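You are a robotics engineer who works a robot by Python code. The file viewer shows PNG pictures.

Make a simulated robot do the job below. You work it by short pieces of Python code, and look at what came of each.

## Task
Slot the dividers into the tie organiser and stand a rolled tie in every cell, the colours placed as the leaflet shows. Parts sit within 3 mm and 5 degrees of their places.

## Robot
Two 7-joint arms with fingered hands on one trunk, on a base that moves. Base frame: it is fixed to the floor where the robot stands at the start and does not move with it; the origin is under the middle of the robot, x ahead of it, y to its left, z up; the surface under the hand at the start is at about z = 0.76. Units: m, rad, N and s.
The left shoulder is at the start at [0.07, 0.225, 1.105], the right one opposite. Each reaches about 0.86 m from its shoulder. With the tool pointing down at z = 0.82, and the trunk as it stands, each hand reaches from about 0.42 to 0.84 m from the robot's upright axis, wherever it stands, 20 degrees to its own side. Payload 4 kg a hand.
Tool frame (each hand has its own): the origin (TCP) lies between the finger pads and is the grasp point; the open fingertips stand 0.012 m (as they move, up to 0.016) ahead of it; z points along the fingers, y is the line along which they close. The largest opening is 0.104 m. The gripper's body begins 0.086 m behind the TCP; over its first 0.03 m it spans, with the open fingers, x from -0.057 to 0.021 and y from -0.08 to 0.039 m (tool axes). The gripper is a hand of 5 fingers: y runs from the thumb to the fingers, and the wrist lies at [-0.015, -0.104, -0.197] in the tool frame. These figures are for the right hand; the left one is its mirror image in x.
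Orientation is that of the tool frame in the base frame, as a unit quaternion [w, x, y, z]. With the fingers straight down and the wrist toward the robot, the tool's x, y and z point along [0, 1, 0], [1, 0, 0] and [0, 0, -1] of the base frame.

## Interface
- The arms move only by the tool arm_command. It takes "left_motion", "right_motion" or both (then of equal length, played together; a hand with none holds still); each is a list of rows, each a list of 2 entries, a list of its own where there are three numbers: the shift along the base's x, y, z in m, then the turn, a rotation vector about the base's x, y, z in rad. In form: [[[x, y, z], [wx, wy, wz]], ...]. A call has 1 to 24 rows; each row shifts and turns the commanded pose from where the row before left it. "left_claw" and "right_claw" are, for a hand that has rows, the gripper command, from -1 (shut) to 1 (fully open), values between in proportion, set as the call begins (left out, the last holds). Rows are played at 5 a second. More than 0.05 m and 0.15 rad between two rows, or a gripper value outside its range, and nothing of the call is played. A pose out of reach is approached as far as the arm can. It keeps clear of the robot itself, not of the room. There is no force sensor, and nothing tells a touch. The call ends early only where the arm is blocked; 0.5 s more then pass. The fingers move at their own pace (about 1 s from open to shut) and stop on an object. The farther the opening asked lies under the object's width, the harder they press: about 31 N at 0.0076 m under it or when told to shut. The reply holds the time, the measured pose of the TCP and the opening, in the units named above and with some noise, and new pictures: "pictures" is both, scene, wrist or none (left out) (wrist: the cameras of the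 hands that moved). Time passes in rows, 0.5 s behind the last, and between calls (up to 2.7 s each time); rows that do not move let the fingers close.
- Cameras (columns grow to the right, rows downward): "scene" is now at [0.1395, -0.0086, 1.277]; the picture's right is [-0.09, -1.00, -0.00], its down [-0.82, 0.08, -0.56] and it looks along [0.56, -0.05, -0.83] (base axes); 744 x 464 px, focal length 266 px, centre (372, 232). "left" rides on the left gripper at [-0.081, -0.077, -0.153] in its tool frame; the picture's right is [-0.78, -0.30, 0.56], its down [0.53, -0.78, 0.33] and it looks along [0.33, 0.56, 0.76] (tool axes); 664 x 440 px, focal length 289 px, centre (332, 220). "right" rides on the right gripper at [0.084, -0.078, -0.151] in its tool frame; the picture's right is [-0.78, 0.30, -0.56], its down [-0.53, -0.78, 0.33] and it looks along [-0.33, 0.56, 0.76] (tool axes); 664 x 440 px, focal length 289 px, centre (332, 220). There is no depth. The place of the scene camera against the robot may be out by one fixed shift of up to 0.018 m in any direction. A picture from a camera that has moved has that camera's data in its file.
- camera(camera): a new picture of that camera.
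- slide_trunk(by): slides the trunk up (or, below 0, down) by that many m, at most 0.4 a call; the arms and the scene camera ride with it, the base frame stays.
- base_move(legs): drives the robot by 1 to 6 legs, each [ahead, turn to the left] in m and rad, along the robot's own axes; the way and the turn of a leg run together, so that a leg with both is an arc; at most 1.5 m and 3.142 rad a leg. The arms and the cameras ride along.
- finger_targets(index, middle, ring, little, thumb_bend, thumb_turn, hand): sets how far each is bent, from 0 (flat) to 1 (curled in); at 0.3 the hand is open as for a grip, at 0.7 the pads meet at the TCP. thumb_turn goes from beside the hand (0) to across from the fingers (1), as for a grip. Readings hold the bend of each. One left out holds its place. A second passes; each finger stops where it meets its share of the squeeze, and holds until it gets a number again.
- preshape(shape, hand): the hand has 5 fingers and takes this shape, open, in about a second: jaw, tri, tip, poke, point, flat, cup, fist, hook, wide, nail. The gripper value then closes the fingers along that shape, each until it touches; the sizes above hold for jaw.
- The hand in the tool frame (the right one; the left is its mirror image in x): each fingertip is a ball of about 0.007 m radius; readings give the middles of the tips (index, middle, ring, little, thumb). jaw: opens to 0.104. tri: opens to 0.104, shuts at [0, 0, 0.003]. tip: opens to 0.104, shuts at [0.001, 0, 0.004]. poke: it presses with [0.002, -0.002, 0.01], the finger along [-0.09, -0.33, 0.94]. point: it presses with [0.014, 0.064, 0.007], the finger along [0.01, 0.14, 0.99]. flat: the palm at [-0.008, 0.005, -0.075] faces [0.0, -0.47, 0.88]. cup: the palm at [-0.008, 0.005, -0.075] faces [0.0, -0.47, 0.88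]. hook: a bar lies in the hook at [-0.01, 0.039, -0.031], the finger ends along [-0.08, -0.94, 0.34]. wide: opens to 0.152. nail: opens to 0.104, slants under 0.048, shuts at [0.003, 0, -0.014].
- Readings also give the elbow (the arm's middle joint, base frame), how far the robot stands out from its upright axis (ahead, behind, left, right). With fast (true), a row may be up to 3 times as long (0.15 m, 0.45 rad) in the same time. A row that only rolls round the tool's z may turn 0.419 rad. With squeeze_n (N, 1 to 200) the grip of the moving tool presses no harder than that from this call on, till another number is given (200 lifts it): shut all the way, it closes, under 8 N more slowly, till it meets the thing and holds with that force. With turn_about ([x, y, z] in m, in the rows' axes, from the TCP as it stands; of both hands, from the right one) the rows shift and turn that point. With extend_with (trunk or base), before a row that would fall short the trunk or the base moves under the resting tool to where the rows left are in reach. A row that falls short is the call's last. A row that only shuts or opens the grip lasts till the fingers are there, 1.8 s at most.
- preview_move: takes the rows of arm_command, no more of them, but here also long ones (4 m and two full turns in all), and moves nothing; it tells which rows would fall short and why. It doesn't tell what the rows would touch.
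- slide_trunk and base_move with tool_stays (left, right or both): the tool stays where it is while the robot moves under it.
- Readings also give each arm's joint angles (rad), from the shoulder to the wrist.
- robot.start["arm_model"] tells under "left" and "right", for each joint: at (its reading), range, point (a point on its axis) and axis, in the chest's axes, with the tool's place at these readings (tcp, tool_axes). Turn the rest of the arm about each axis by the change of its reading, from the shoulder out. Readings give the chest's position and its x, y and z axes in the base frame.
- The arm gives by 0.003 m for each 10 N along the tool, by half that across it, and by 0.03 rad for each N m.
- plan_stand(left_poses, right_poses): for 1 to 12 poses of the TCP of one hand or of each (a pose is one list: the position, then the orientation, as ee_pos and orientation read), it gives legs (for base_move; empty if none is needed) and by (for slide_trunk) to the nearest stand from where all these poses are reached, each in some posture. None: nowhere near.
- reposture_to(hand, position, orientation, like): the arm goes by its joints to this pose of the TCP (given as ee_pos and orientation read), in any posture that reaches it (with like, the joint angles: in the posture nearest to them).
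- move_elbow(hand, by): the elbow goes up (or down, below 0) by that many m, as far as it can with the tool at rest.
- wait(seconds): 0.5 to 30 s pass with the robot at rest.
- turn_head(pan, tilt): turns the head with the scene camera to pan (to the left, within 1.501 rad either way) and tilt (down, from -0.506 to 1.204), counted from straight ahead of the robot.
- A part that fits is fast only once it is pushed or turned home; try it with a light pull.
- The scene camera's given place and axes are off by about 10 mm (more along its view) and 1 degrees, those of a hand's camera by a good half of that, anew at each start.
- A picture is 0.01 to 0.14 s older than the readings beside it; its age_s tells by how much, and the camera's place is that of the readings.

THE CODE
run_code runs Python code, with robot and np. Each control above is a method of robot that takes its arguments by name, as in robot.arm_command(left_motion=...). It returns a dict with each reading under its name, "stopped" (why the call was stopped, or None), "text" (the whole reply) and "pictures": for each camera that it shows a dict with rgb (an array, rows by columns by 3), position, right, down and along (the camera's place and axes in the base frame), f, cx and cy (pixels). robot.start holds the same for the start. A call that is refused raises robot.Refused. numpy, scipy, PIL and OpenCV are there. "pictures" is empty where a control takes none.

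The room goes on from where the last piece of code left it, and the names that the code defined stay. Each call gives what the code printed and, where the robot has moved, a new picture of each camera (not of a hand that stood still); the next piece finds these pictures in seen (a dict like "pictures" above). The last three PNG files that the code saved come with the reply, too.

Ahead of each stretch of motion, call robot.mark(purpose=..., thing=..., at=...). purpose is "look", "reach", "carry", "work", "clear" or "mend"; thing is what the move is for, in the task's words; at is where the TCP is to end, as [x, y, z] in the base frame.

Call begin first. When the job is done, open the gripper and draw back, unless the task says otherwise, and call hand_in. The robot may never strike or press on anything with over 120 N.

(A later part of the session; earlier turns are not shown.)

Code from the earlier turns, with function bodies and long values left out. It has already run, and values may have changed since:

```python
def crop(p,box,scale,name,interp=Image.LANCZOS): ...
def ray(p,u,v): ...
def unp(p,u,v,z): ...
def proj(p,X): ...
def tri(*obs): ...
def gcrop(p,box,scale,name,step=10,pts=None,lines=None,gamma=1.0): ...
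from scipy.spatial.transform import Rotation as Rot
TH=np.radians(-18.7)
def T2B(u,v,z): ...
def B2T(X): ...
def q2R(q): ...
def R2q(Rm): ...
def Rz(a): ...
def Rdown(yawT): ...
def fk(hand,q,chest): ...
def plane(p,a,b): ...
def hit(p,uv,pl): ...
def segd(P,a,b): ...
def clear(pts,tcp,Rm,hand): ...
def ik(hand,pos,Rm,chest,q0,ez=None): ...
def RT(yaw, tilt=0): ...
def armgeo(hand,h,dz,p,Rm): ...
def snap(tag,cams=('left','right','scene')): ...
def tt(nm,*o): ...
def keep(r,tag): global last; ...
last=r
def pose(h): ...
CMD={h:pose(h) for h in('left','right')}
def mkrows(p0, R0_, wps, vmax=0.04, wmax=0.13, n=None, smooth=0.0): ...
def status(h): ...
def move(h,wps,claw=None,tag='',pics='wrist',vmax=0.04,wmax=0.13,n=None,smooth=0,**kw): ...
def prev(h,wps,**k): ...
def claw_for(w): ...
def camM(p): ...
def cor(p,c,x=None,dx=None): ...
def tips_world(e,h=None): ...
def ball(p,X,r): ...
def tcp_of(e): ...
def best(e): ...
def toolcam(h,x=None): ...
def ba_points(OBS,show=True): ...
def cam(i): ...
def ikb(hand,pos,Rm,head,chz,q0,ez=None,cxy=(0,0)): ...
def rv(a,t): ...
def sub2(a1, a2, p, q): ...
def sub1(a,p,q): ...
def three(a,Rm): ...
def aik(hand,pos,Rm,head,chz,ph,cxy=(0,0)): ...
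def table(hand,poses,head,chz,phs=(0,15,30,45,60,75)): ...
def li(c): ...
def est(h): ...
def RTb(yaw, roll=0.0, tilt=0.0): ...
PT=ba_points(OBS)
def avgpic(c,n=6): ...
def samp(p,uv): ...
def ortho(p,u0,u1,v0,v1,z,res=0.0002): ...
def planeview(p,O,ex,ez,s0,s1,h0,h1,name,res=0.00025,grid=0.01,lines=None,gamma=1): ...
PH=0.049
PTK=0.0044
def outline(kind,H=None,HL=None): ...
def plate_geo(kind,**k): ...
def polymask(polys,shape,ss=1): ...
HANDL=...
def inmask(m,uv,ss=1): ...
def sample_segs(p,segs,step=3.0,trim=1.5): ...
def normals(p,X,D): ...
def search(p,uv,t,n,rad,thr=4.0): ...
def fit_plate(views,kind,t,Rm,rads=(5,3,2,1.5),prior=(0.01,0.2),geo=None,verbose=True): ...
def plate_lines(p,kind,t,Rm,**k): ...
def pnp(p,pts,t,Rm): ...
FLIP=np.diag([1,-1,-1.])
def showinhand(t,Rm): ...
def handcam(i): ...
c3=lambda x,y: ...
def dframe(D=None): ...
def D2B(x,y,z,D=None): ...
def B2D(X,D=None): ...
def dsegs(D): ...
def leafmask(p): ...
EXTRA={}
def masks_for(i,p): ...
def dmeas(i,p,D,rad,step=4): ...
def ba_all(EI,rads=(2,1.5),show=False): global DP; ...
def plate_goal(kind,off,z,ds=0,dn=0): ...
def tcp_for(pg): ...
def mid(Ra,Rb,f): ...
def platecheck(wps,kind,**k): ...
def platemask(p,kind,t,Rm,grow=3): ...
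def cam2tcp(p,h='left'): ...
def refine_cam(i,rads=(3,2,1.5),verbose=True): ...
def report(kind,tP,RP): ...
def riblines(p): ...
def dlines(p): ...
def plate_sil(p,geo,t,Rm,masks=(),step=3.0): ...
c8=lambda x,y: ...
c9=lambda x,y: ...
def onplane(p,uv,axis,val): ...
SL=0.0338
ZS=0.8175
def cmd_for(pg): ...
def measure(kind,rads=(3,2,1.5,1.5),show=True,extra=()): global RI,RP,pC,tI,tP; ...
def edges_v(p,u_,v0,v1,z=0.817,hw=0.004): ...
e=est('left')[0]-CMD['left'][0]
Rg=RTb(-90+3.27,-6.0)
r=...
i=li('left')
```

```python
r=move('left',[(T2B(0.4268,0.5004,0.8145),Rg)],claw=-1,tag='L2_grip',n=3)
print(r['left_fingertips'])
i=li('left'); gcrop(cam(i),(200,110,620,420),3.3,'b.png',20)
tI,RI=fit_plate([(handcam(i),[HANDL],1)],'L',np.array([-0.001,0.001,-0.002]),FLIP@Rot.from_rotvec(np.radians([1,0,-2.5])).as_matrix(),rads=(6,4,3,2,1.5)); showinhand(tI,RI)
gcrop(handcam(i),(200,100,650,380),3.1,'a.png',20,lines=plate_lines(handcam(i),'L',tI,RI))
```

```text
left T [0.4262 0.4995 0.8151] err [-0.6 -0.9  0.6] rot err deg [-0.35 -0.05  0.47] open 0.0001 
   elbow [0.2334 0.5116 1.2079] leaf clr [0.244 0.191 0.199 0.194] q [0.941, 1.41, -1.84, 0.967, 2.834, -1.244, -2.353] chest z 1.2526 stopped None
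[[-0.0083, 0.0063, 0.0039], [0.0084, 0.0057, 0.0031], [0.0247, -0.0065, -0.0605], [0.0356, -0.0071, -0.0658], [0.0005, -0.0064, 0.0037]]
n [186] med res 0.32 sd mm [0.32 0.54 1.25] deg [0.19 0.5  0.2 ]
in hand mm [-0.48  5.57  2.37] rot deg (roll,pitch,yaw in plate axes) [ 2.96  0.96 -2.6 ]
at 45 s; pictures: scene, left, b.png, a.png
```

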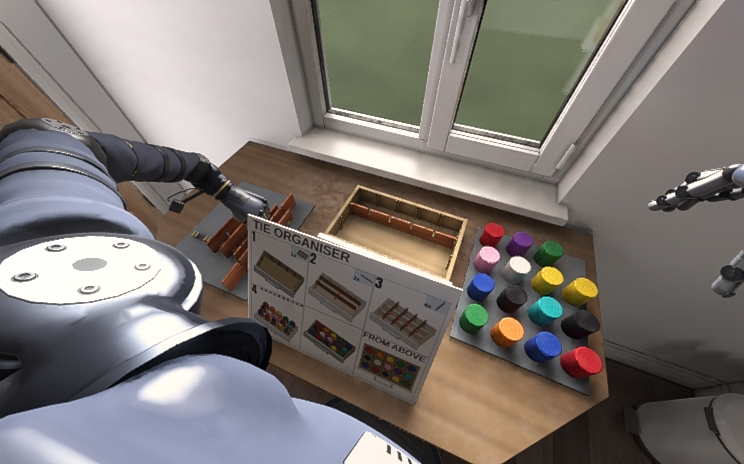

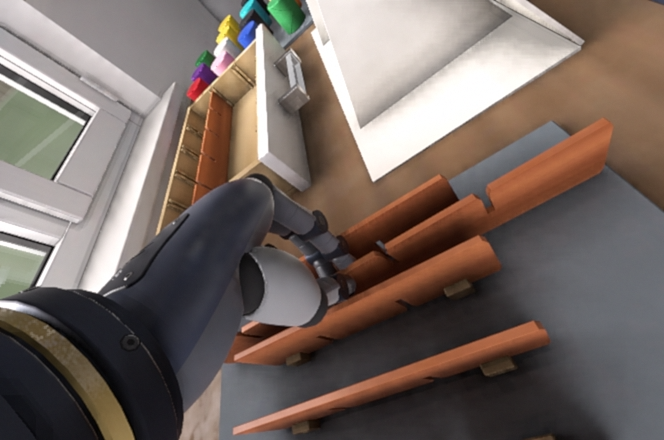

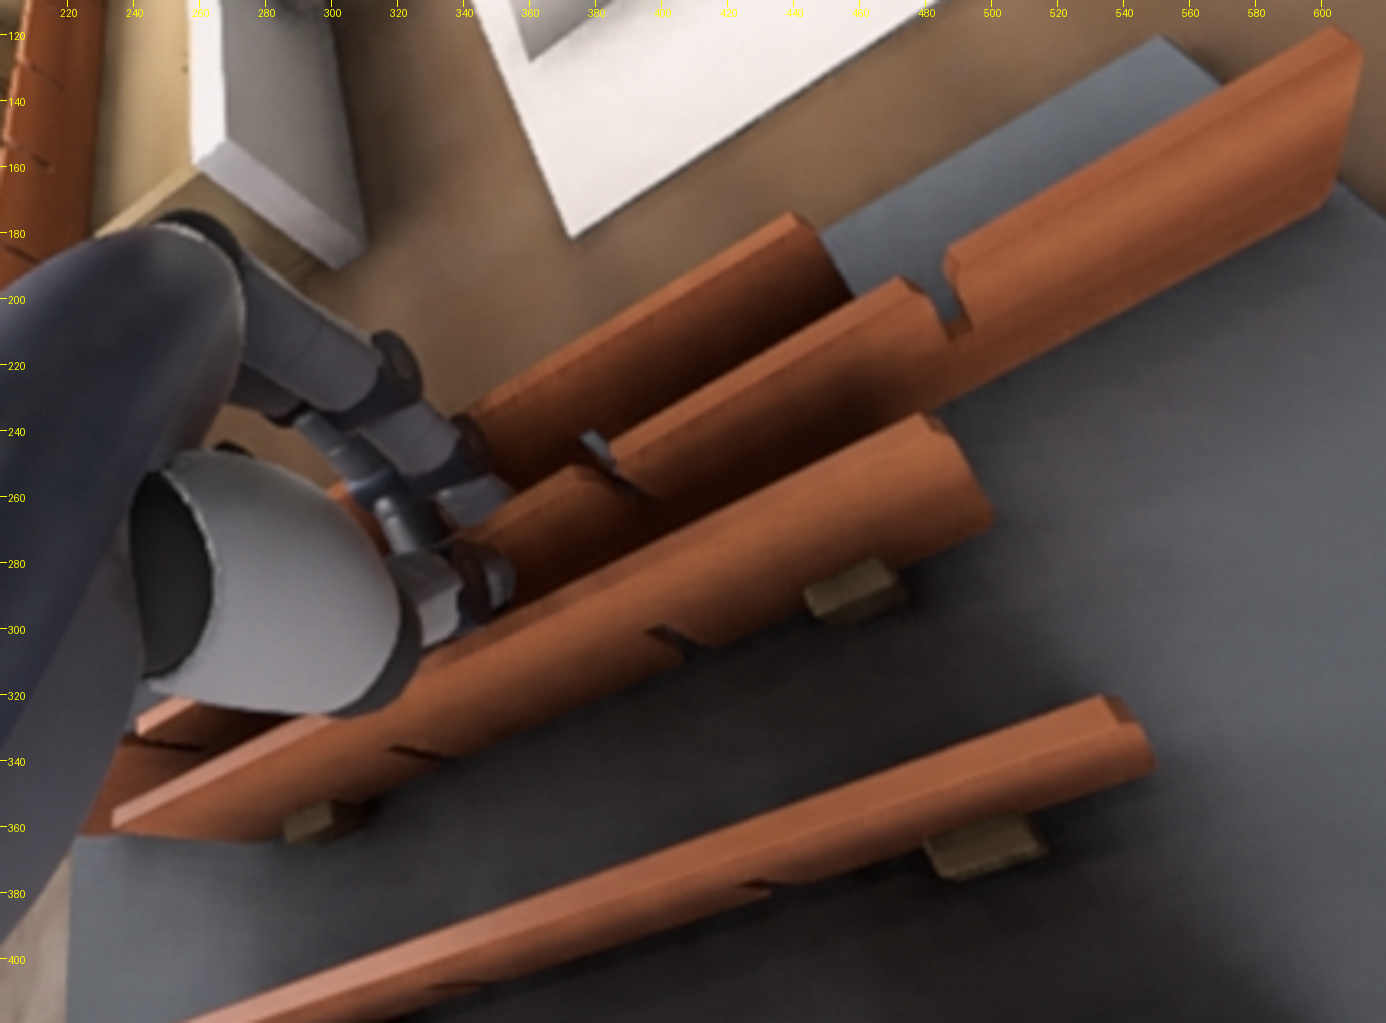

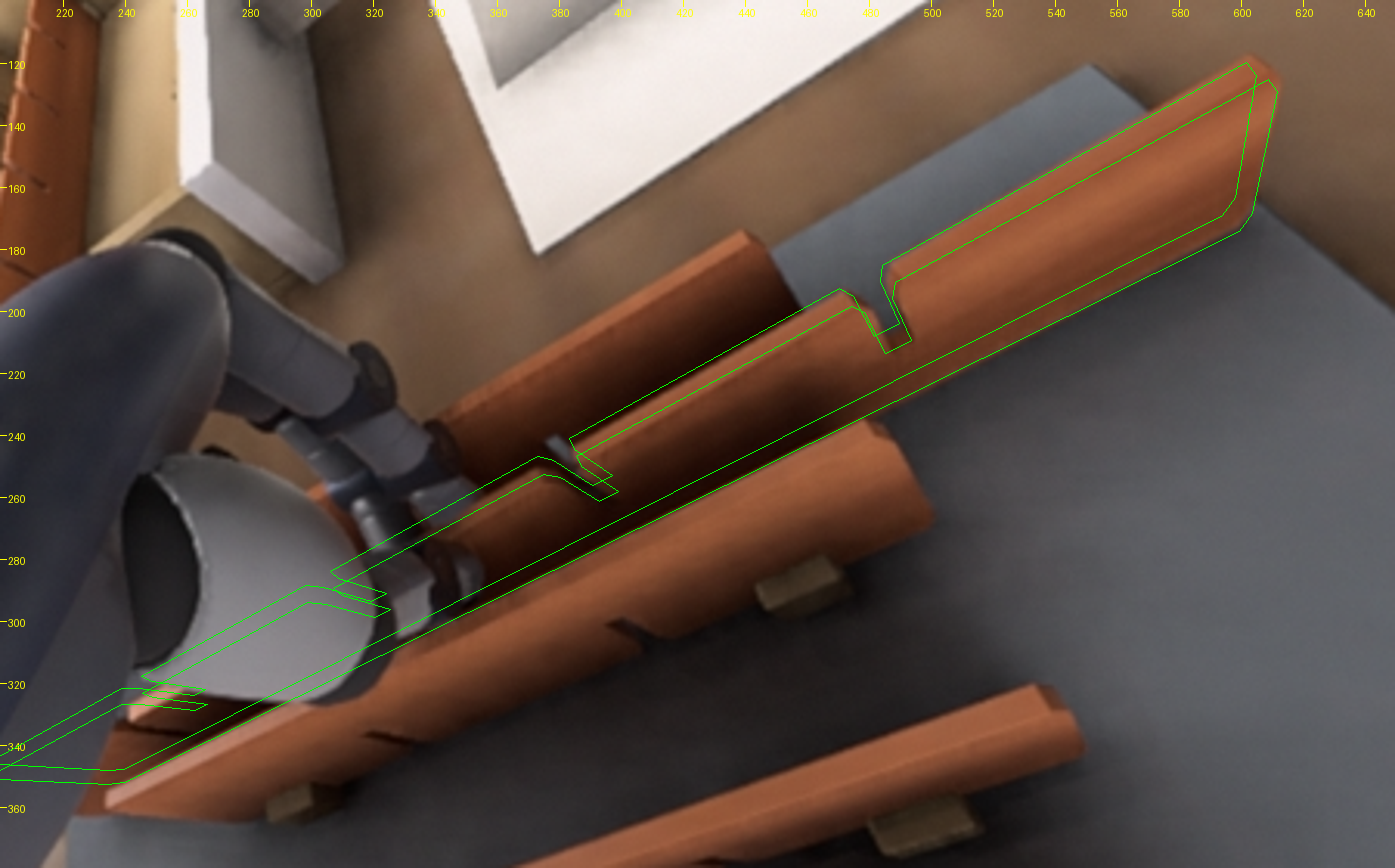

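```python
robot.mark(purpose='carry',thing='second long divider',at=T2B(0.559,0.152,0.815).tolist())
r=move('left',[(T2B(0.4268,0.4998,0.83),Rg),(T2B(0.44,0.4985,0.895),Rg)],tag='L2_lift',vmax=0.02)
print(r['left_fingertips'])
i=avgpic('left',4); gcrop(cam(i),(200,90,664,420),3,'b.png',20)
tI,RI=fit_plate([(handcam(i),[HANDL],1)],'L',np.array([-0.001,0.000,-0.002]),FLIP@Rot.from_rotvec(np.radians([2,0,0])).as_matrix(),rads=(6,4,3,2,1.5)); showinhand(tI,RI)
gcrop(handcam(i),(200,100,650,380),3.1,'a.png',20,lines=plate_lines(handcam(i),'L',tI,RI))
```

```text
left T [0.4388 0.4962 0.8949] err [-1.2 -2.3 -0.1] rot err deg [-0.26  0.09  0.46] open 0.0001 
   elbow [0.1979 0.5252 1.2396] leaf clr [0.285 0.224 0.173 0.189] q [1.086, 1.559, -1.709, 1.138, 2.615, -1.318, -2.124] chest z 1.2548 stopped None
[[-0.0083, 0.0063, 0.0039], [0.0084, 0.0057, 0.0031], [0.0251, -0.005, -0.0649], [0.0368, -0.0056, -0.07], [0.0005, -0.0064, 0.0037]]
n [223] med res 0.06 sd mm [0.13 0.19 0.38] deg [0.09 0.15 0.07]
in hand mm [-0.92  0.68 -1.45] rot deg (roll,pitch,yaw in plate axes) [ 3.01 -0.35 -0.05]
at 47 s; pictures: scene, left, b.png, a.png
```

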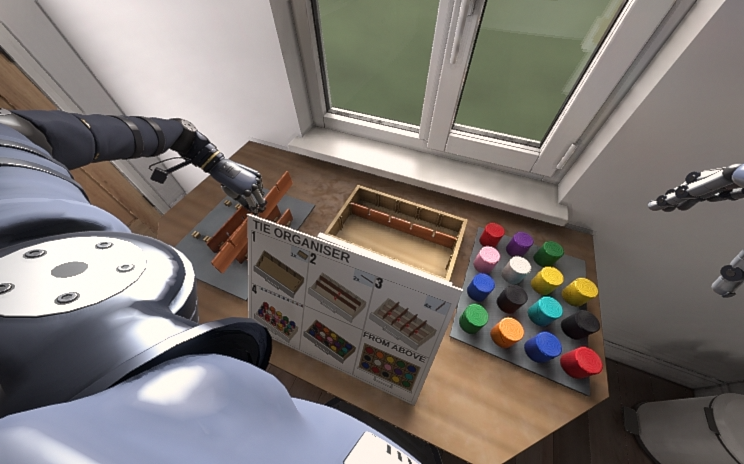

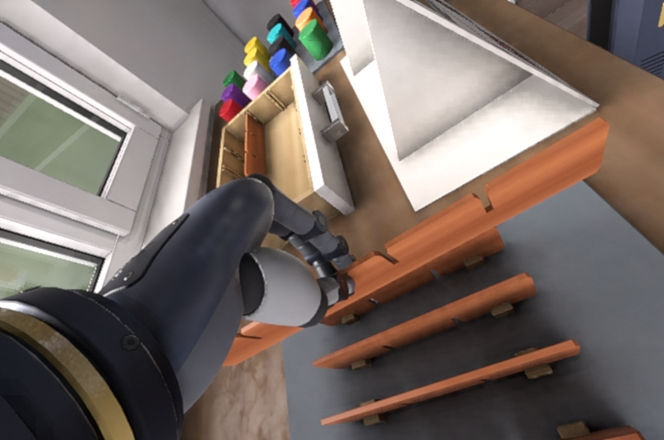

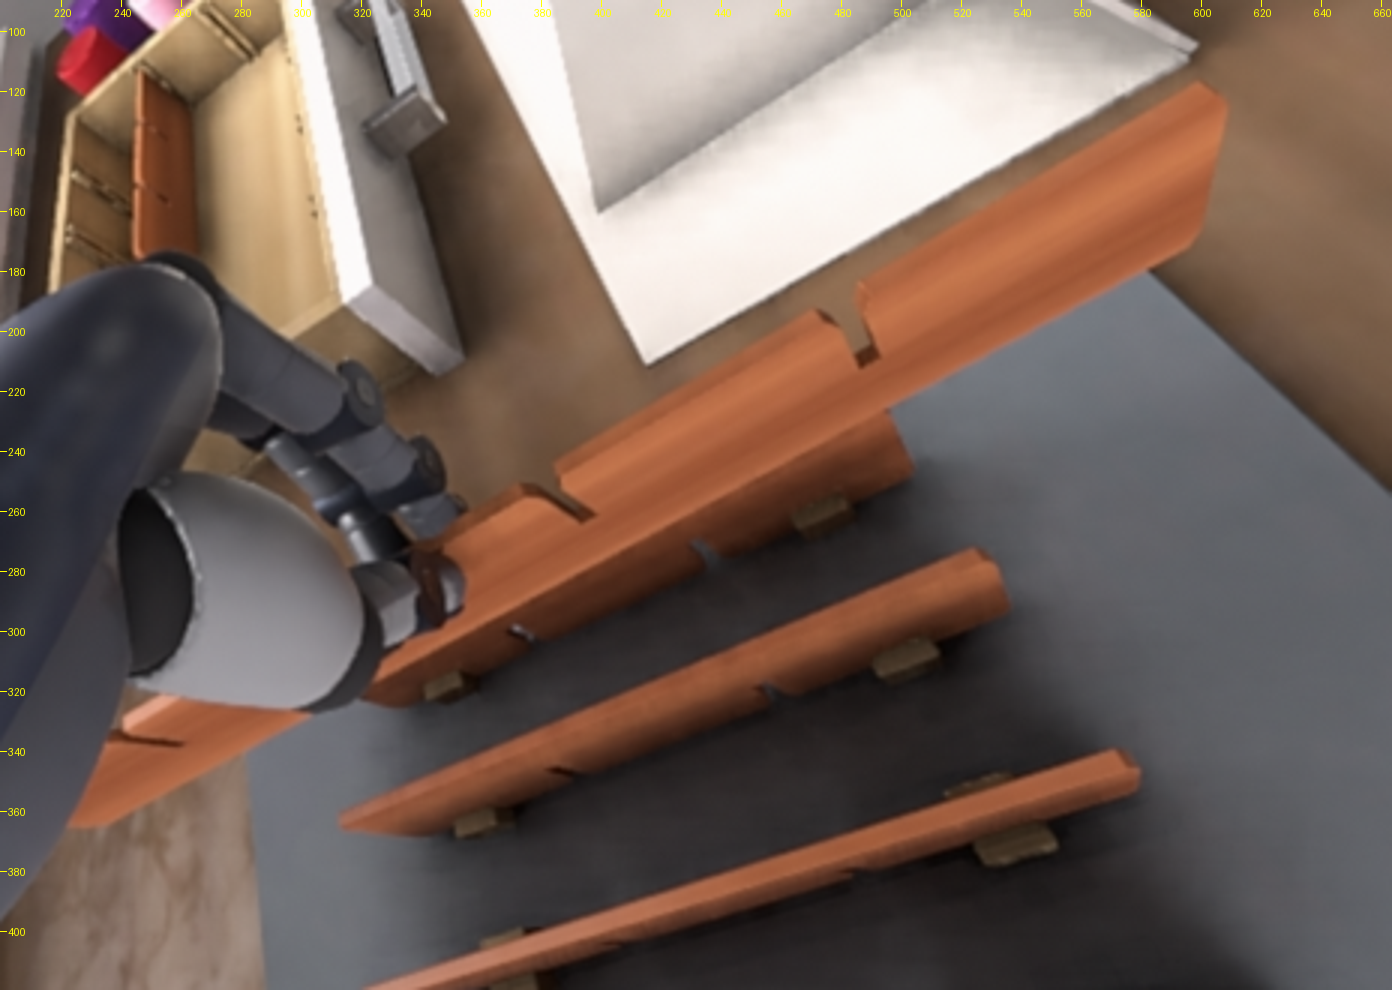

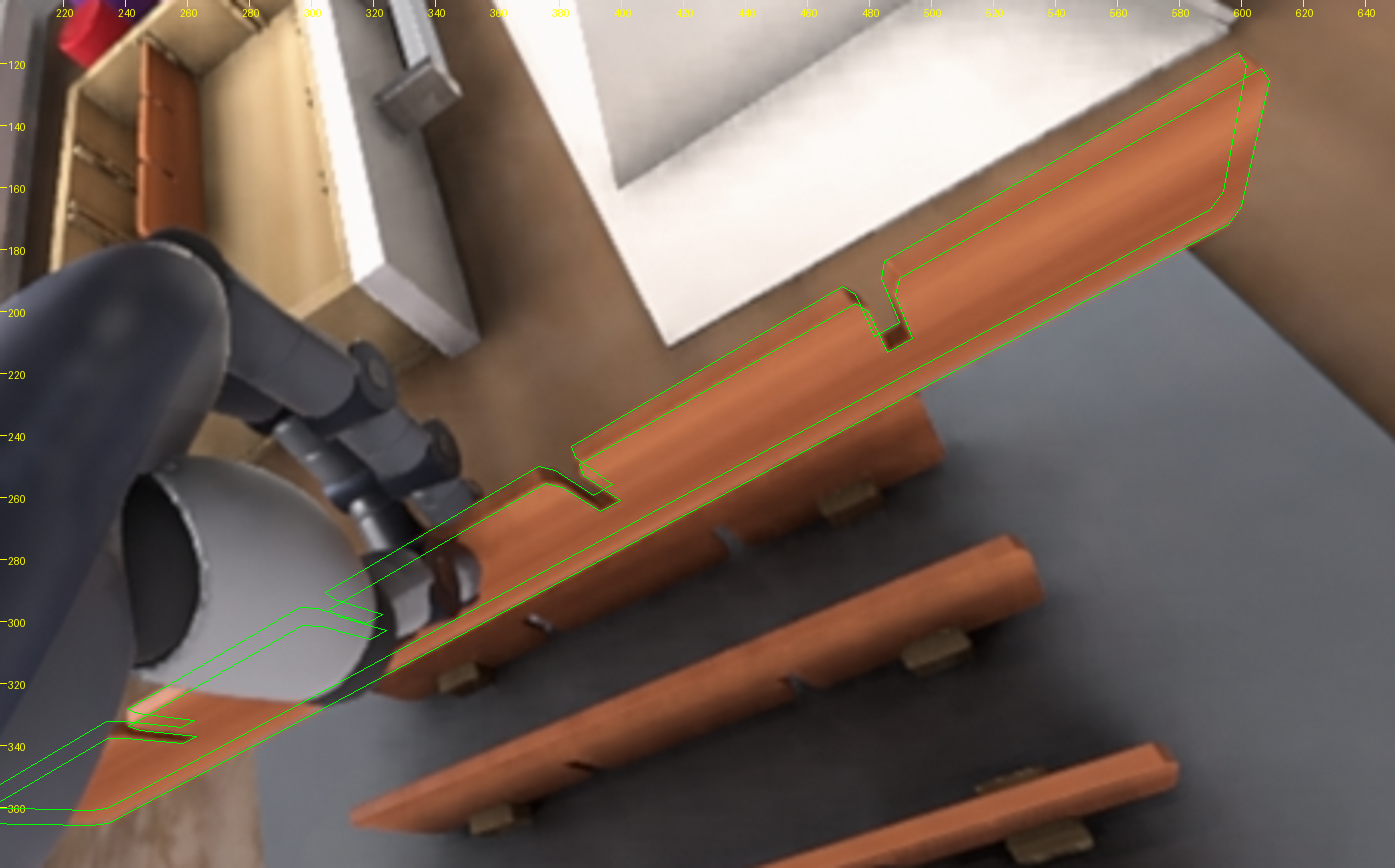

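```python
gs=tcp_for(plate_goal('L',-SL,ZS)); g=tcp_for(plate_goal('L',-SL,0.880))
for chz in (1.255,1.31):
  for nm,gg in (('hover',g),('seat',gs)):
    for ph in (0,8,15,25,35): print(chz,nm,ph,[(cl.round(3),round(E[2],3),q[:3].round(2)) for q,mg,cl,cc,E in aik('left',*gg,-0.524,chz,ph) if q[5]<0])
Rs=CMD['left'][1]
wps=[(T2B(0.53,0.44,0.905),mid(Rs,g[1],0.12)),(T2B(0.585,0.29,0.91),mid(Rs,g[1],0.62)),(g[0]+T2B(0.004,0,0.02),g[1]),g]
platecheck(wps,'L',smooth=1,vmax=0.035,wmax=0.12)
```

```text
1.255 hover 0 [(array([0.142, 0.086, 0.096, 0.11 ]), np.float64(1.154), array([ 0.99,  1.03, -1.49]))]
1.255 hover 8 [(array([0.167, 0.094, 0.096, 0.11 ]), np.float64(1.186), array([ 1.21,  1.02, -1.76]))]
1.255 hover 15 [(array([0.191, 0.096, 0.096, 0.11 ]), np.float64(1.213), array([ 1.39,  0.99, -1.98]))]
1.255 hover 25 [(array([0.225, 0.096, 0.096, 0.11 ]), np.float64(1.249), array([ 1.6 ,  0.92, -2.25]))]
1.255 hover 35 [(array([0.254, 0.096, 0.096, 0.11 ]), np.float64(1.283), array([ 1.76,  0.82, -2.47]))]
1.255 seat 0 [(array([0.109, 0.046, 0.086, 0.125]), np.float64(1.122), array([ 0.86,  0.96, -1.48]))]
1.255 seat 8 [(array([0.129, 0.059, 0.086, 0.125]), np.float64(1.149), array([ 1.05,  0.96, -1.72]))]
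1.255 seat 15 [(array([0.149, 0.068, 0.086, 0.125]), np.float64(1.173), array([ 1.2 ,  0.93, -1.93]))]
1.255 seat 25 [(array([0.181, 0.076, 0.086, 0.125]), np.float64(1.205), array([ 1.4 ,  0.87, -2.19]))]
1.255 seat 35 [(array([0.212, 0.08 , 0.086, 0.125]), np.float64(1.234), array([ 1.55,  0.78, -2.41]))]
1.31 hover 0 [(array([0.164, 0.091, 0.096, 0.11 ]), np.float64(1.181), array([ 0.87,  0.97, -1.48]))]
1.31 hover 8 [(array([0.187, 0.095, 0.096, 0.11 ]), np.float64(1.209), array([ 1.06,  0.97, -1.72]))]
1.31 hover 15 [(array([0.209, 0.096, 0.096, 0.11 ]), np.float64(1.232), array([ 1.22,  0.94, -1.93]))]
1.31 hover 25 [(array([0.241, 0.096, 0.096, 0.11 ]), np.float64(1.265), array([ 1.42,  0.88, -2.2 ]))]
1.31 hover 35 [(array([0.272, 0.096, 0.096, 0.11 ]), np.float64(1.295), array([ 1.57,  0.79, -2.42]))]
1.31 seat 0 [(array([0.131, 0.052, 0.086, 0.125]), np.float64(1.149), array([ 0.76,  0.89, -1.48]))]
1.31 seat 8 [(array([0.149, 0.063, 0.086, 0.125]), np.float64(1.173), array([ 0.92,  0.88, -1.7 ]))]
1.31 seat 15 [(array([0.168, 0.07 , 0.086, 0.125]), np.float64(1.193), array([ 1.06,  0.86, -1.88]))]
1.31 seat 25 [(array([0.197, 0.076, 0.086, 0.125]), np.float64(1.221), array([ 1.23,  0.81, -2.13]))]
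1.31 seat 35 [(array([0.225, 0.08 , 0.086, 0.125]), np.float64(1.246), array([ 1.37,  0.73, -2.35]))]
[0.458 0.487 0.897] umin 0.292 umax 0.623 zmin 0.849 cam-leaf 0.205
[0.483 0.471 0.9  ] umin 0.318 umax 0.647 zmin 0.852 cam-leaf 0.184
[0.51  0.452 0.903] umin 0.346 umax 0.672 zmin 0.855 cam-leaf 0.164
[0.53  0.431 0.905] umin 0.369 umax 0.689 zmin 0.857 cam-leaf 0.141
[0.542 0.408 0.906] umin 0.388 umax 0.695 zmin 0.858 cam-leaf 0.111
[0.55  0.385 0.907] umin 0.405 umax 0.695 zmin 0.859 cam-leaf 0.088
[0.559 0.361 0.908] umin 0.424 umax 0.693 zmin 0.859 cam-leaf 0.081
[0.567 0.338 0.908] umin 0.445 umax 0.690 zmin 0.860 cam-leaf 0.085
[0.576 0.314 0.909] umin 0.468 umax 0.684 zmin 0.860 cam-leaf 0.092
[0.581 0.29  0.909] umin 0.489 umax 0.674 zmin 0.861 cam-leaf 0.097
[0.58  0.263 0.908] umin 0.505 umax 0.656 zmin 0.859 cam-leaf 0.097
[0.576 0.235 0.905] umin 0.519 umax 0.634 zmin 0.857 cam-leaf 0.096
[0.571 0.207 0.903] umin 0.533 umax 0.611 zmin 0.855 cam-leaf 0.096
[0.566 0.179 0.9  ] umin 0.547 umax 0.587 zmin 0.852 cam-leaf 0.098
[0.562 0.16  0.892] umin 0.560 umax 0.565 zmin 0.845 cam-leaf 0.098
[0.558 0.153 0.879] umin 0.557 umax 0.561 zmin 0.831 cam-leaf 0.089
at 47 s; pictures: none, as the robot has not moved
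```

```python
r=move('left',wps,tag='L2_over',smooth=1,vmax=0.035,wmax=0.12,pics=None)
up=1.245-r['left_elbow'][2]
if up>0.015: r=keep(robot.move_elbow(hand='left',by=float(up)),'elb'); status('left')
_=snap('L2_over',('left',))
i=measure('L',rads=(5,3,2,1.5,1.5))
```

```text
left T [0.556  0.1522 0.8787] err [-2.2 -1.2  0.2] rot err deg [-0.1  -0.19  0.18] open 0.0001 
   elbow [0.3309 0.44   1.1723] leaf clr [0.155 0.09  0.095 0.107] q [1.096, 1.033, -1.62, 2.004, 0.401, -1.121, 1.524] chest z 1.2566 stopped None
left T [0.5562 0.1527 0.879 ] err [-1.9 -0.7  0.5] rot err deg [-0.05 -0.51  0.19] open 0.0001 
   elbow [0.3636 0.4169 1.2396] leaf clr [0.218 0.095 0.095 0.107] q [1.543, 0.948, -2.185, 1.998, 0.414, -1.005, 1.813] chest z 1.2592 stopped None
n [222] med res 0.07 sd mm [0.15 0.24 0.49] deg [0.09 0.19 0.08]
in hand mm [-0.91  0.74 -1.39] rot deg (roll,pitch,yaw in plate axes) [ 3.28 -0.27 -0.05]
cam shift [0.66 0.2  0.97] [-0.05  0.03  0.  ] {0: (53, -0.18), 1: (18, 0.05), 2: (65, -0.19), 3: (142, -0.0), 4: (57, 0.06), 5: (17, -0.1), 6: (68, 0.25), 7: (126, 0.12), 8: (82, -0.07)}
near/right top [ -33.4 -166.   881.8] bottom [ -33.3 -166.1  832.8]
middle top [-33.9   0.  881.5] bottom [-33.8  -0.1 832.5]
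far/left top [-34.4 166.  881.1] bottom [-34.3 165.9 832.1]
tcp seen - cmd [-0.14    0.0139  1.5131] [-0.05 -0.36  0.18]
at 52 s; pictures: scene, left, a.png
```

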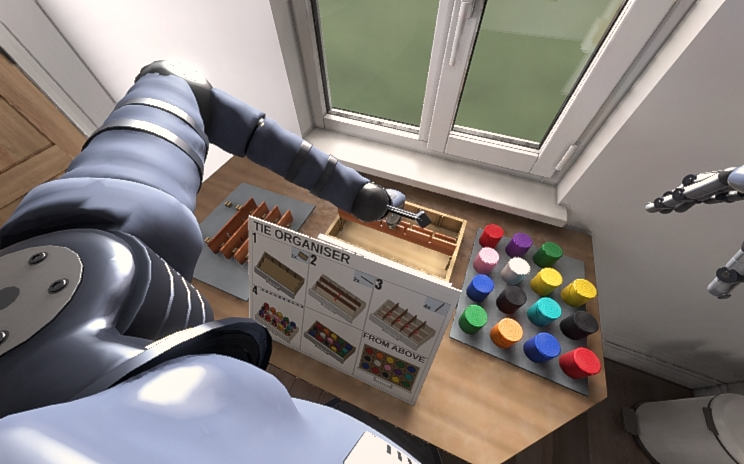

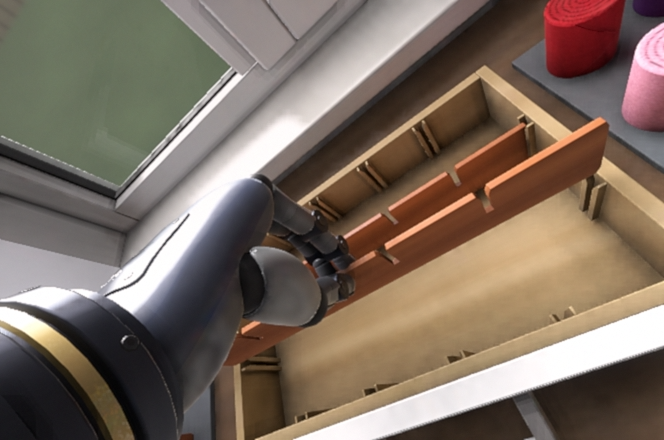

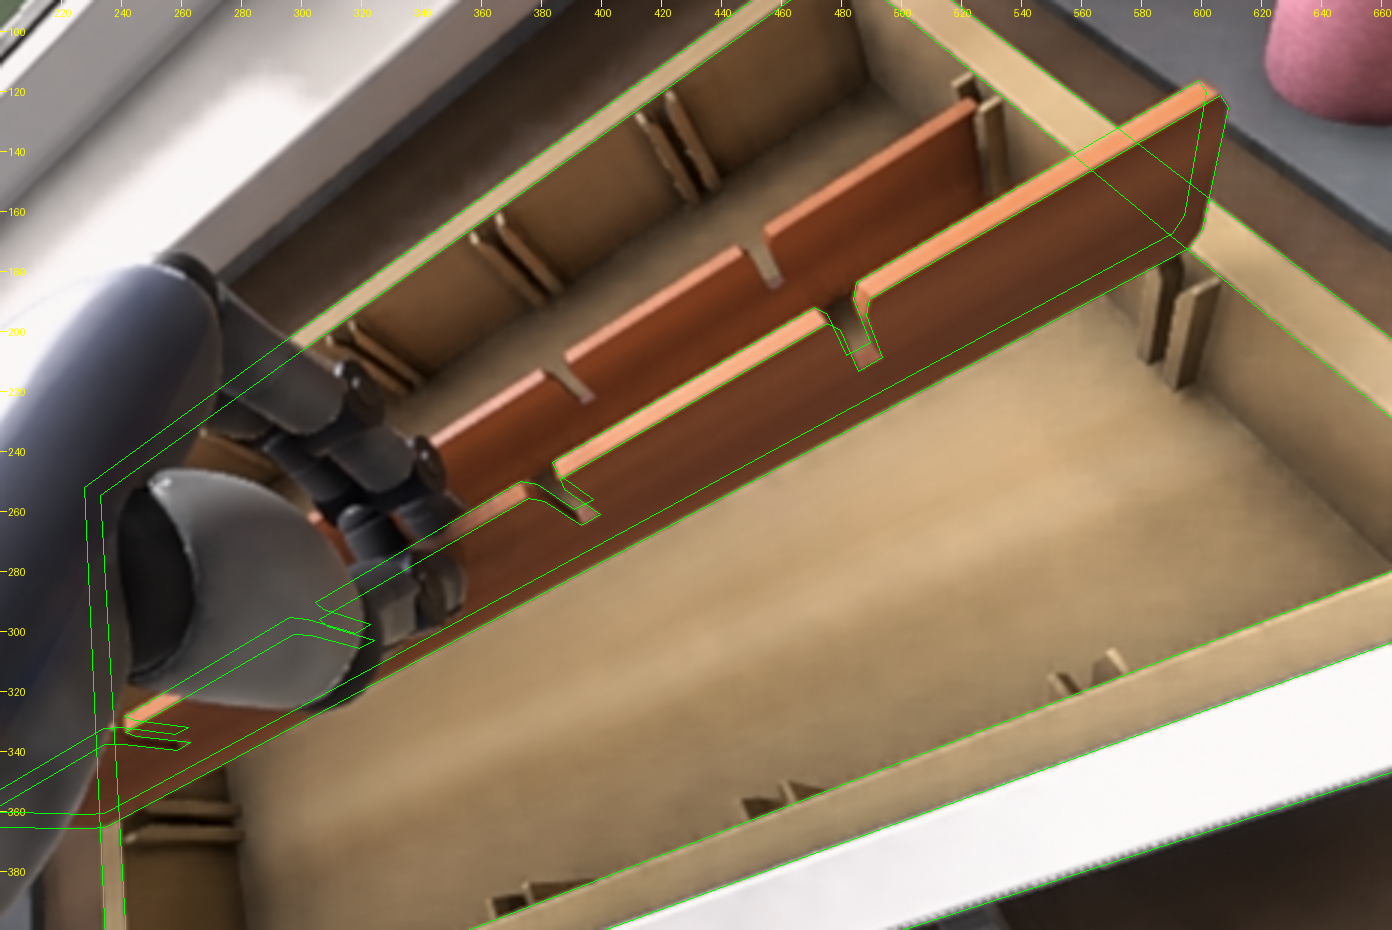

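```python
iO2=i
g0=cmd_for(plate_goal('L',-SL,0.826+PH)); g1=cmd_for(plate_goal('L',-SL,0.797+PH))
r=move('left',[g0,g1],tag='L2_in1',vmax=0.006)
i=measure('L')
```

```text
left T [0.5563 0.1528 0.8437] err [-2.  -0.5  0.6] rot err deg [-0.13 -0.35  0.53] open 0.0001 
   elbow [0.3683 0.4139 1.2122] leaf clr [0.188 0.08  0.083 0.113] q [1.405, 0.927, -2.119, 1.927, 0.335, -0.988, 1.831] chest z 1.2564 stopped None
n [62] med res 0.49 sd mm [0.28 0.56 1.09] deg [0.32 0.42 0.17]
in hand mm [-1.85  0.25 -5.39] rot deg (roll,pitch,yaw in plate axes) [ 3.34 -1.47 -0.06]
cam shift [-0.06  0.04  0.1 ] [-0.01  0.01 -0.03] {0: (62, -0.13), 1: (8, -0.12), 2: (73, -0.26), 3: (143, -0.0), 4: (68, -0.0), 5: (8, -0.13), 6: (83, 0.27), 7: (113, 0.09), 8: (68, -0.04)}
near/right top [ -34.4 -167.5  845.6] bottom [ -34.5 -166.5  796.7]
middle top [-35.   -1.5 848.8] bottom [-35.1  -0.6 799.9]
far/left top [-35.7 164.5 852. ] bottom [-35.8 165.4 803.1]
tcp seen - cmd [-0.6586 -0.5696  0.3787] [-0.14 -0.34  0.38]
at 55 s; pictures: scene, left, a.png
```

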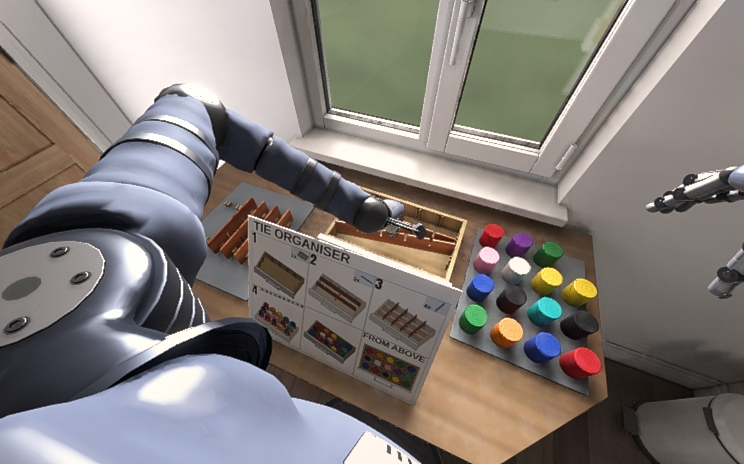

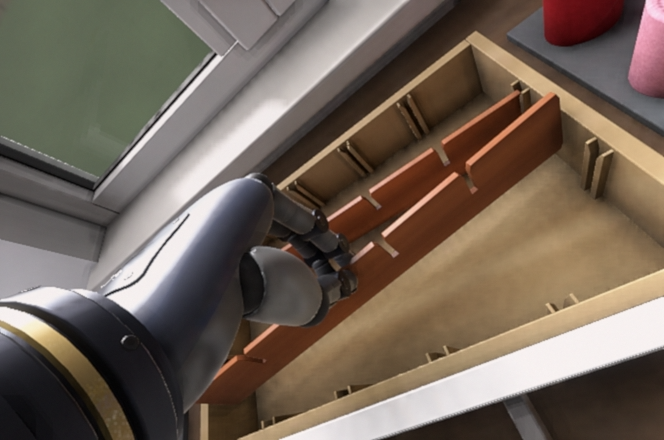

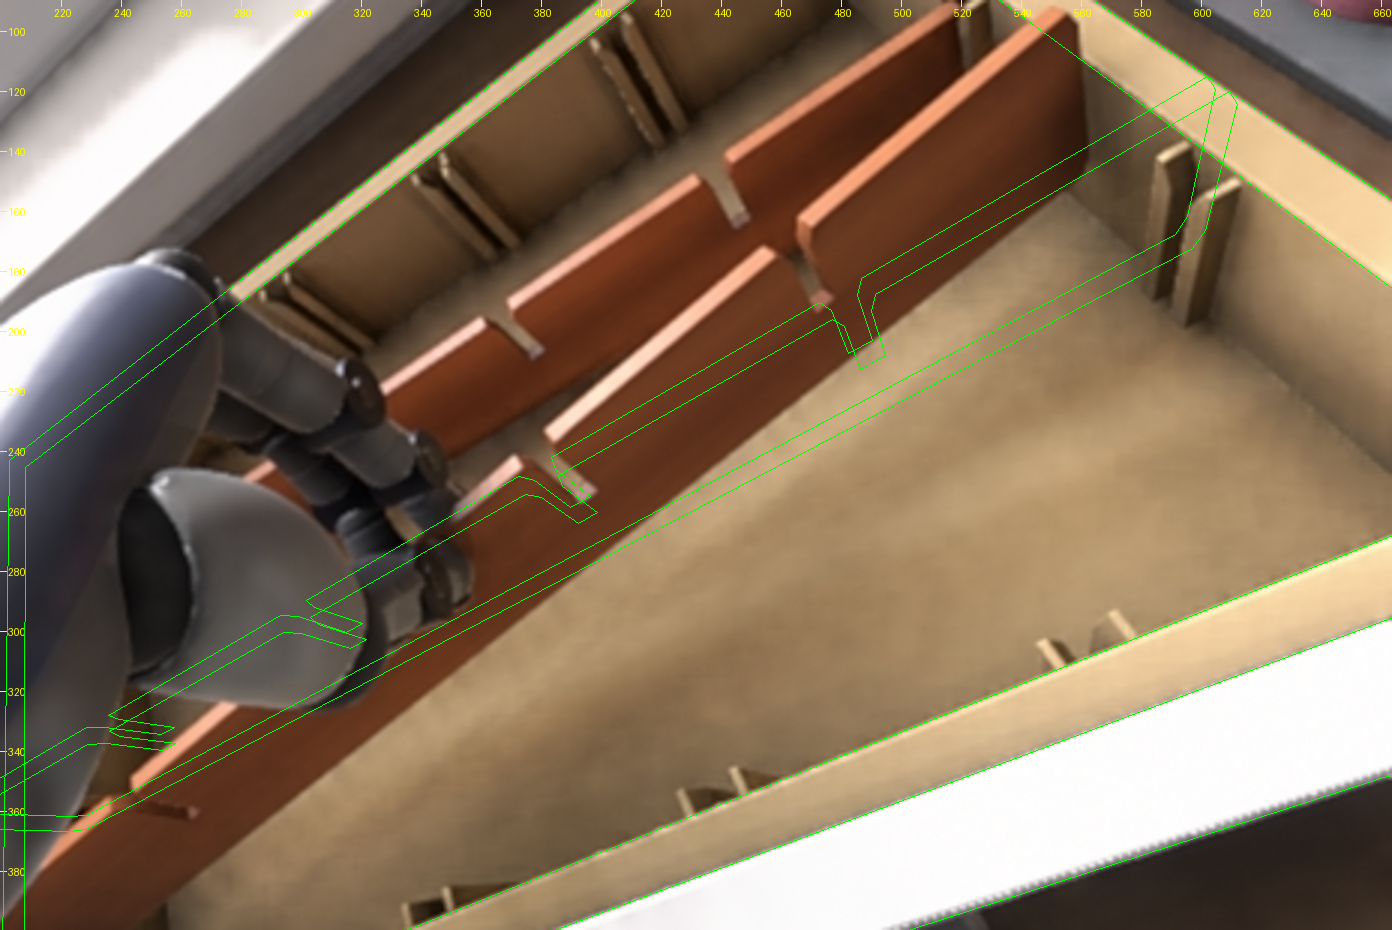

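```python
print(last['left_fingertips'],last['left_bend'])
i=li('left'); hc=handcam(i); c3=lambda x,y:(x/3+199.5,y/3+89.5)
pts=[((-0.1642,-PTK/2,0),c3(1053,6)),((-0.166,PTK/2,-0.044),c3(1089,160)),((-0.10125+0.0026,PTK/2,-0.0245),c3(817,312)),((-0.10125-0.0026,PTK/2,-0.0245),c3(835,300)),((-0.03375-0.0026,PTK/2,-0.0245),c3(598,492)),((-0.03375-0.0041,-PTK/2,0),c3(544,430)),((-0.10125+0.0041,-PTK/2,0),c3(764,246)),((0.10125,PTK/2,-0.0245),c3(199,813)),((0.10125-0.0041,-PTK/2,0),c3(131,778))]
t_,R_=pnp(hc,pts,np.array([-0.001,0,-0.002]),FLIP@Rot.from_rotvec(np.radians([3,0,9])).as_matrix()); showinhand(t_,R_)
tI,RI=fit_plate([(hc,[HANDL],1)],'L',t_,R_,rads=(2.5,2,1.5,1.5)); showinhand(tI,RI)
EXTRA[i]=[platemask(hc,'L',tI,RI)]; pC=refine_cam(i); tT,RT_=cam2tcp(pC); tP,RP=tT+RT_@tI,RT_@RI; report('L',tP,RP)
gcrop(pC,(180,70,664,440),2.9,'a.png',20,lines=plate_lines(pC,'L',tP,RP))
gcrop(pC,(280,200,380,320),9,'b.png',20,gamma=0.7)
gcrop(cam(iO2),(280,200,380,320),9,'c.png',20,gamma=0.7)
```

```text
[[-0.0085, 0.008, 0.0047], [0.009, 0.0048, 0.0032], [0.0261, -0.004, -0.0646], [0.0368, -0.0056, -0.07], [-0.0027, -0.0056, 0.0017]] [0.67, 0.71, 1.0, 1.0, 0.72, 1.0]
pnp res [-0.6  0.6  0.4 -1.2 -0.3  0.8  0.2 -0.5 -0.2 -0.4  0.4  0.4  0.4  0.3 -0.9  0.4  0.4 -0.5]
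in hand mm [-2.93  2.11 -0.97] rot deg (roll,pitch,yaw in plate axes) [ 8.19 -1.48 10.85]
n [263] med res 0.04 sd mm [0.12 0.15 0.21] deg [0.09 0.08 0.05]
in hand mm [-2.82  2.52 -0.89] rot deg (roll,pitch,yaw in plate axes) [ 8.92 -1.28 10.97]
cam shift [-0.08  0.07  0.09] [-0.02  0.   -0.03] {0: (62, -0.13), 1: (7, -0.15), 2: (78, -0.29), 3: (143, -0.0), 4: (68, -0.0), 5: (7, -0.15), 6: (89, 0.25), 7: (113, 0.09), 8: (68, -0.04)}
near/right top [  -0.3 -165.3  841.2] bottom [  -5.2 -165.3  792.4]
middle top [-32.5  -2.5 844.5] bottom [-37.4  -2.5 795.7]
far/left top [-64.7 160.3 847.8] bottom [-69.5 160.4 799. ]
at 55 s; pictures: a.png, b.png, c.png
```

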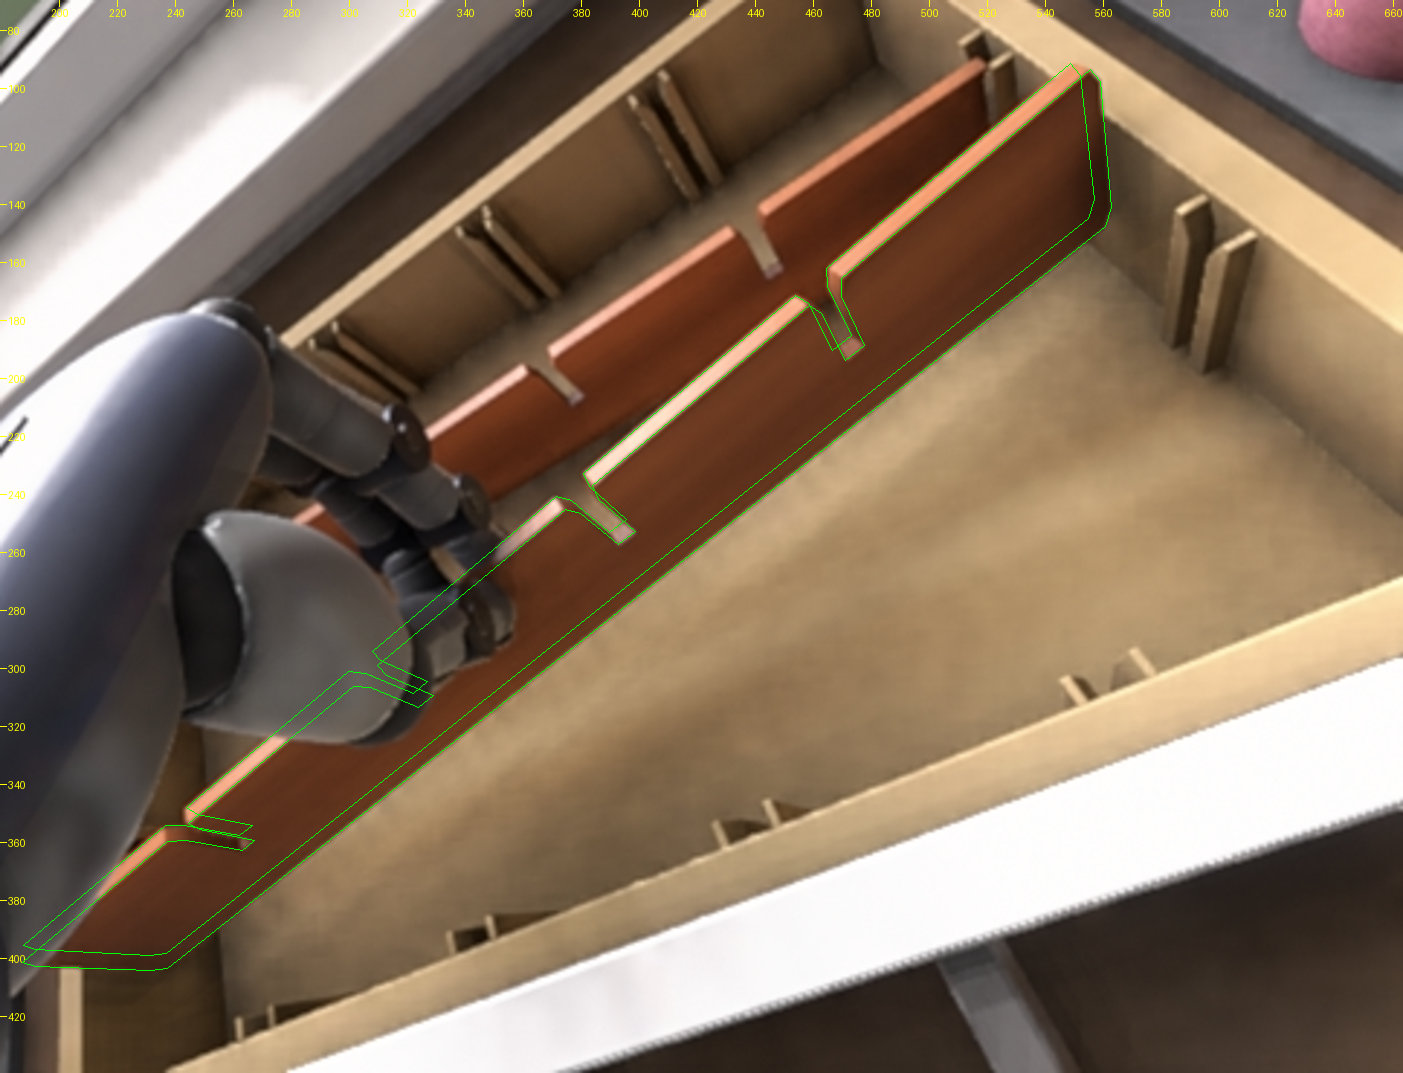

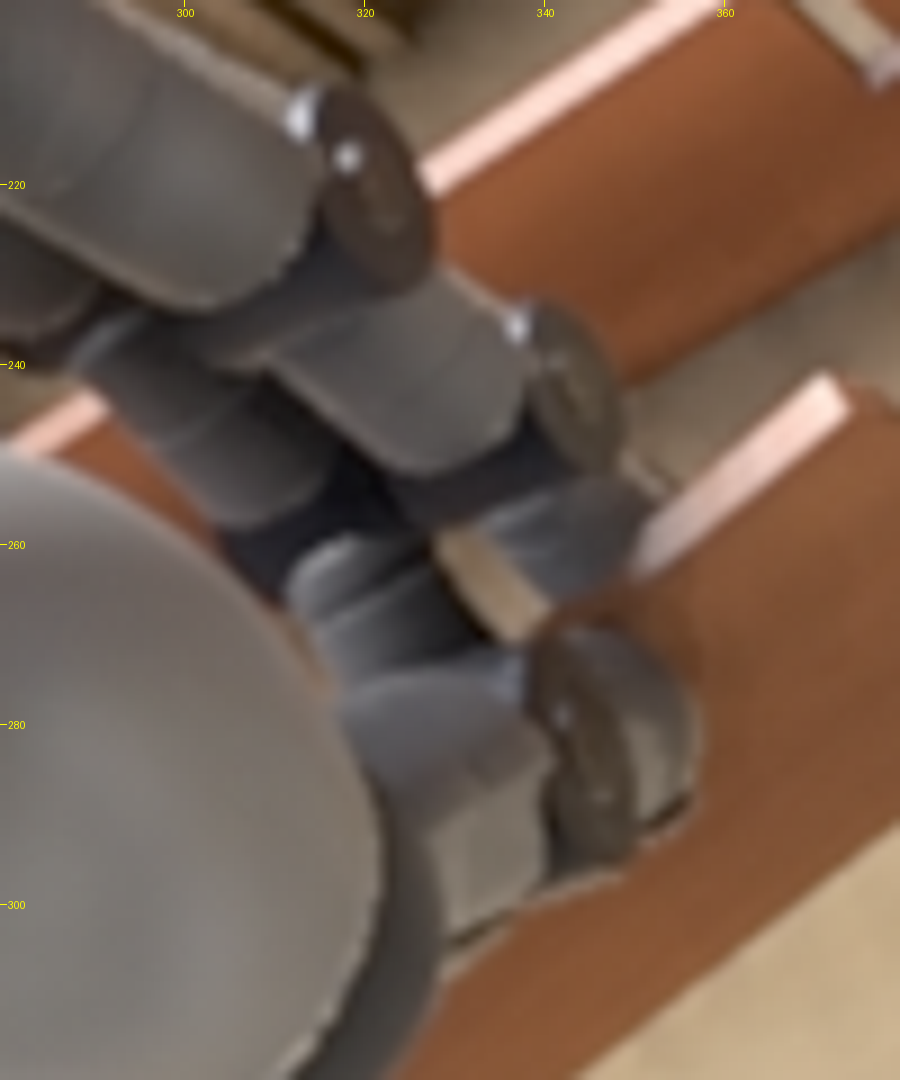

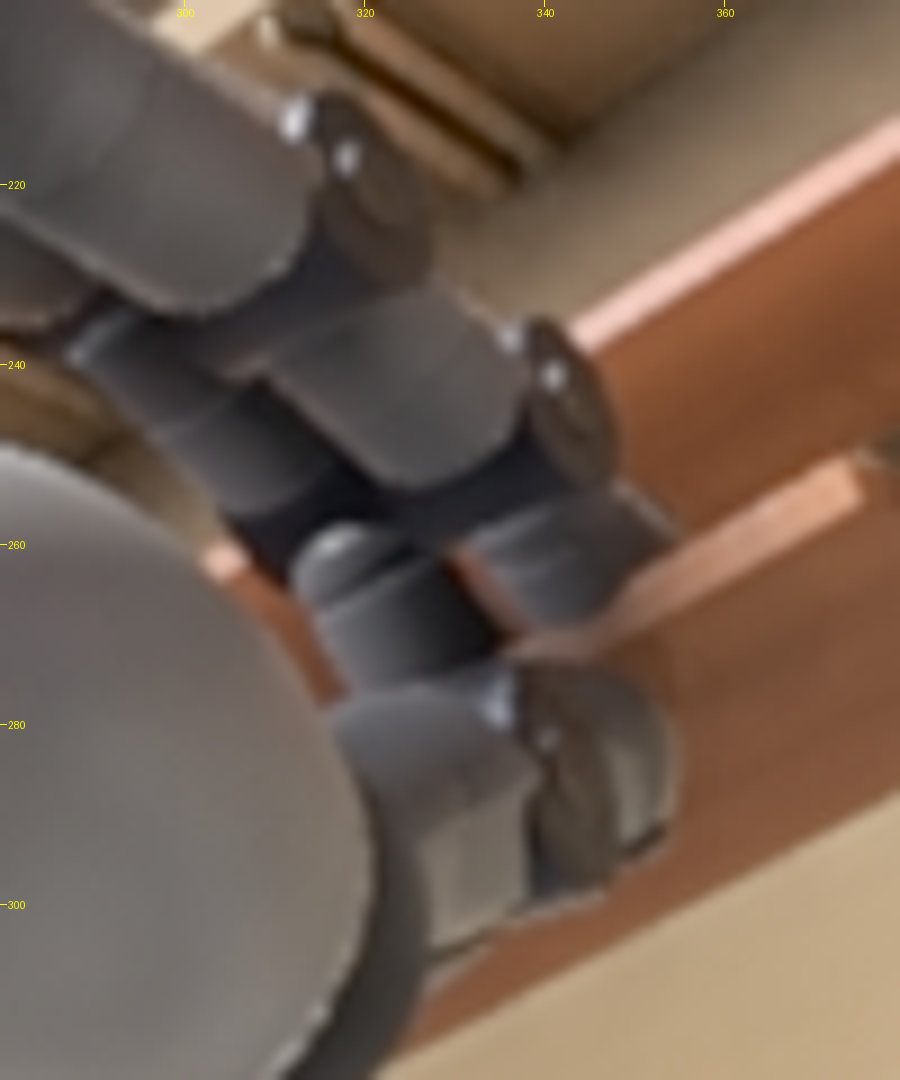

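```python
robot.mark(purpose='mend',thing='second long divider',at=D2B(-0.0374,-0.002,0.8115).tolist())
xax=RP[:,0].copy(); xax[2]=0; xax/=np.linalg.norm(xax)
dR=Rot.align_vectors([xax],[RP[:,0]])[0].as_matrix()
bot=tP+RP@[0,0,-PH]; tPn=tP+[0,0,0.7690-bot[2]]
g=cmd_for((tPn,dR@RP))
r=move('left',[g],tag='L2_floor',vmax=0.008,pics=None)
r=move('left',[g],claw=claw_for(0.0085),tag='L2_open',n=2,pics=None)
base=tPn+dR@RP@[0,0,-PH]
yawp=np.degrees(np.arctan2(xax[1],xax[0])-TH)-90; print(yawp,B2D(base))
Rg=RTb(yawp,-2.0); tg=np.array([base[0],base[1],0.8115])+0.001*xax+T2B(0.0005,0.0005,0)
r=move('left',[(tg,Rg)],tag='L2_regrip0',vmax=0.003,wmax=0.05)
i=li('left'); gcrop(cam(i),(180,70,664,440),2.9,'a.png',20); print(r['left_fingertips'])
```

```text
left T [0.5573 0.1522 0.817 ] err [-0.9 -1.1  0.7] rot err deg [ 0.13 -0.36  0.09] open 0.0001 
   elbow [0.3685 0.4082 1.1988] leaf clr [0.171 0.07  0.083 0.122] q [1.33, 0.908, -2.107, 1.868, 0.269, -0.946, 1.876] chest z 1.2568 stopped None
left T [0.5584 0.1523 0.8164] err [ 0.1 -1.   0.1] rot err deg [-0.12 -0.32  0.09] open 0.0084 
   elbow [0.3685 0.4082 1.1988] leaf clr [0.171 0.071 0.084 0.124] q [1.33, 0.906, -2.105, 1.864, 0.269, -0.941, 1.874] chest z 1.2567 stopped None
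10.421287644477175 [-0.0372 -0.0034  0.769 ]
left T [0.5541 0.1498 0.8128] err [-1.5 -0.8  1.3] rot err deg [-0.11 -0.31  0.41] open 0.0084 
   elbow [0.3793 0.3881 1.1871] leaf clr [0.163 0.071 0.083 0.139] q [1.307, 0.831, -2.077, 1.847, 0.367, -1.126, 1.991] chest z 1.2569 stopped None
[[-0.0093, 0.0104, 0.0038], [0.0079, 0.0117, 0.0039], [0.0253, -0.0068, -0.0543], [0.0352, -0.0086, -0.0618], [-0.0003, -0.0133, 0.0039]]
at 60 s; pictures: scene, left, a.png
```

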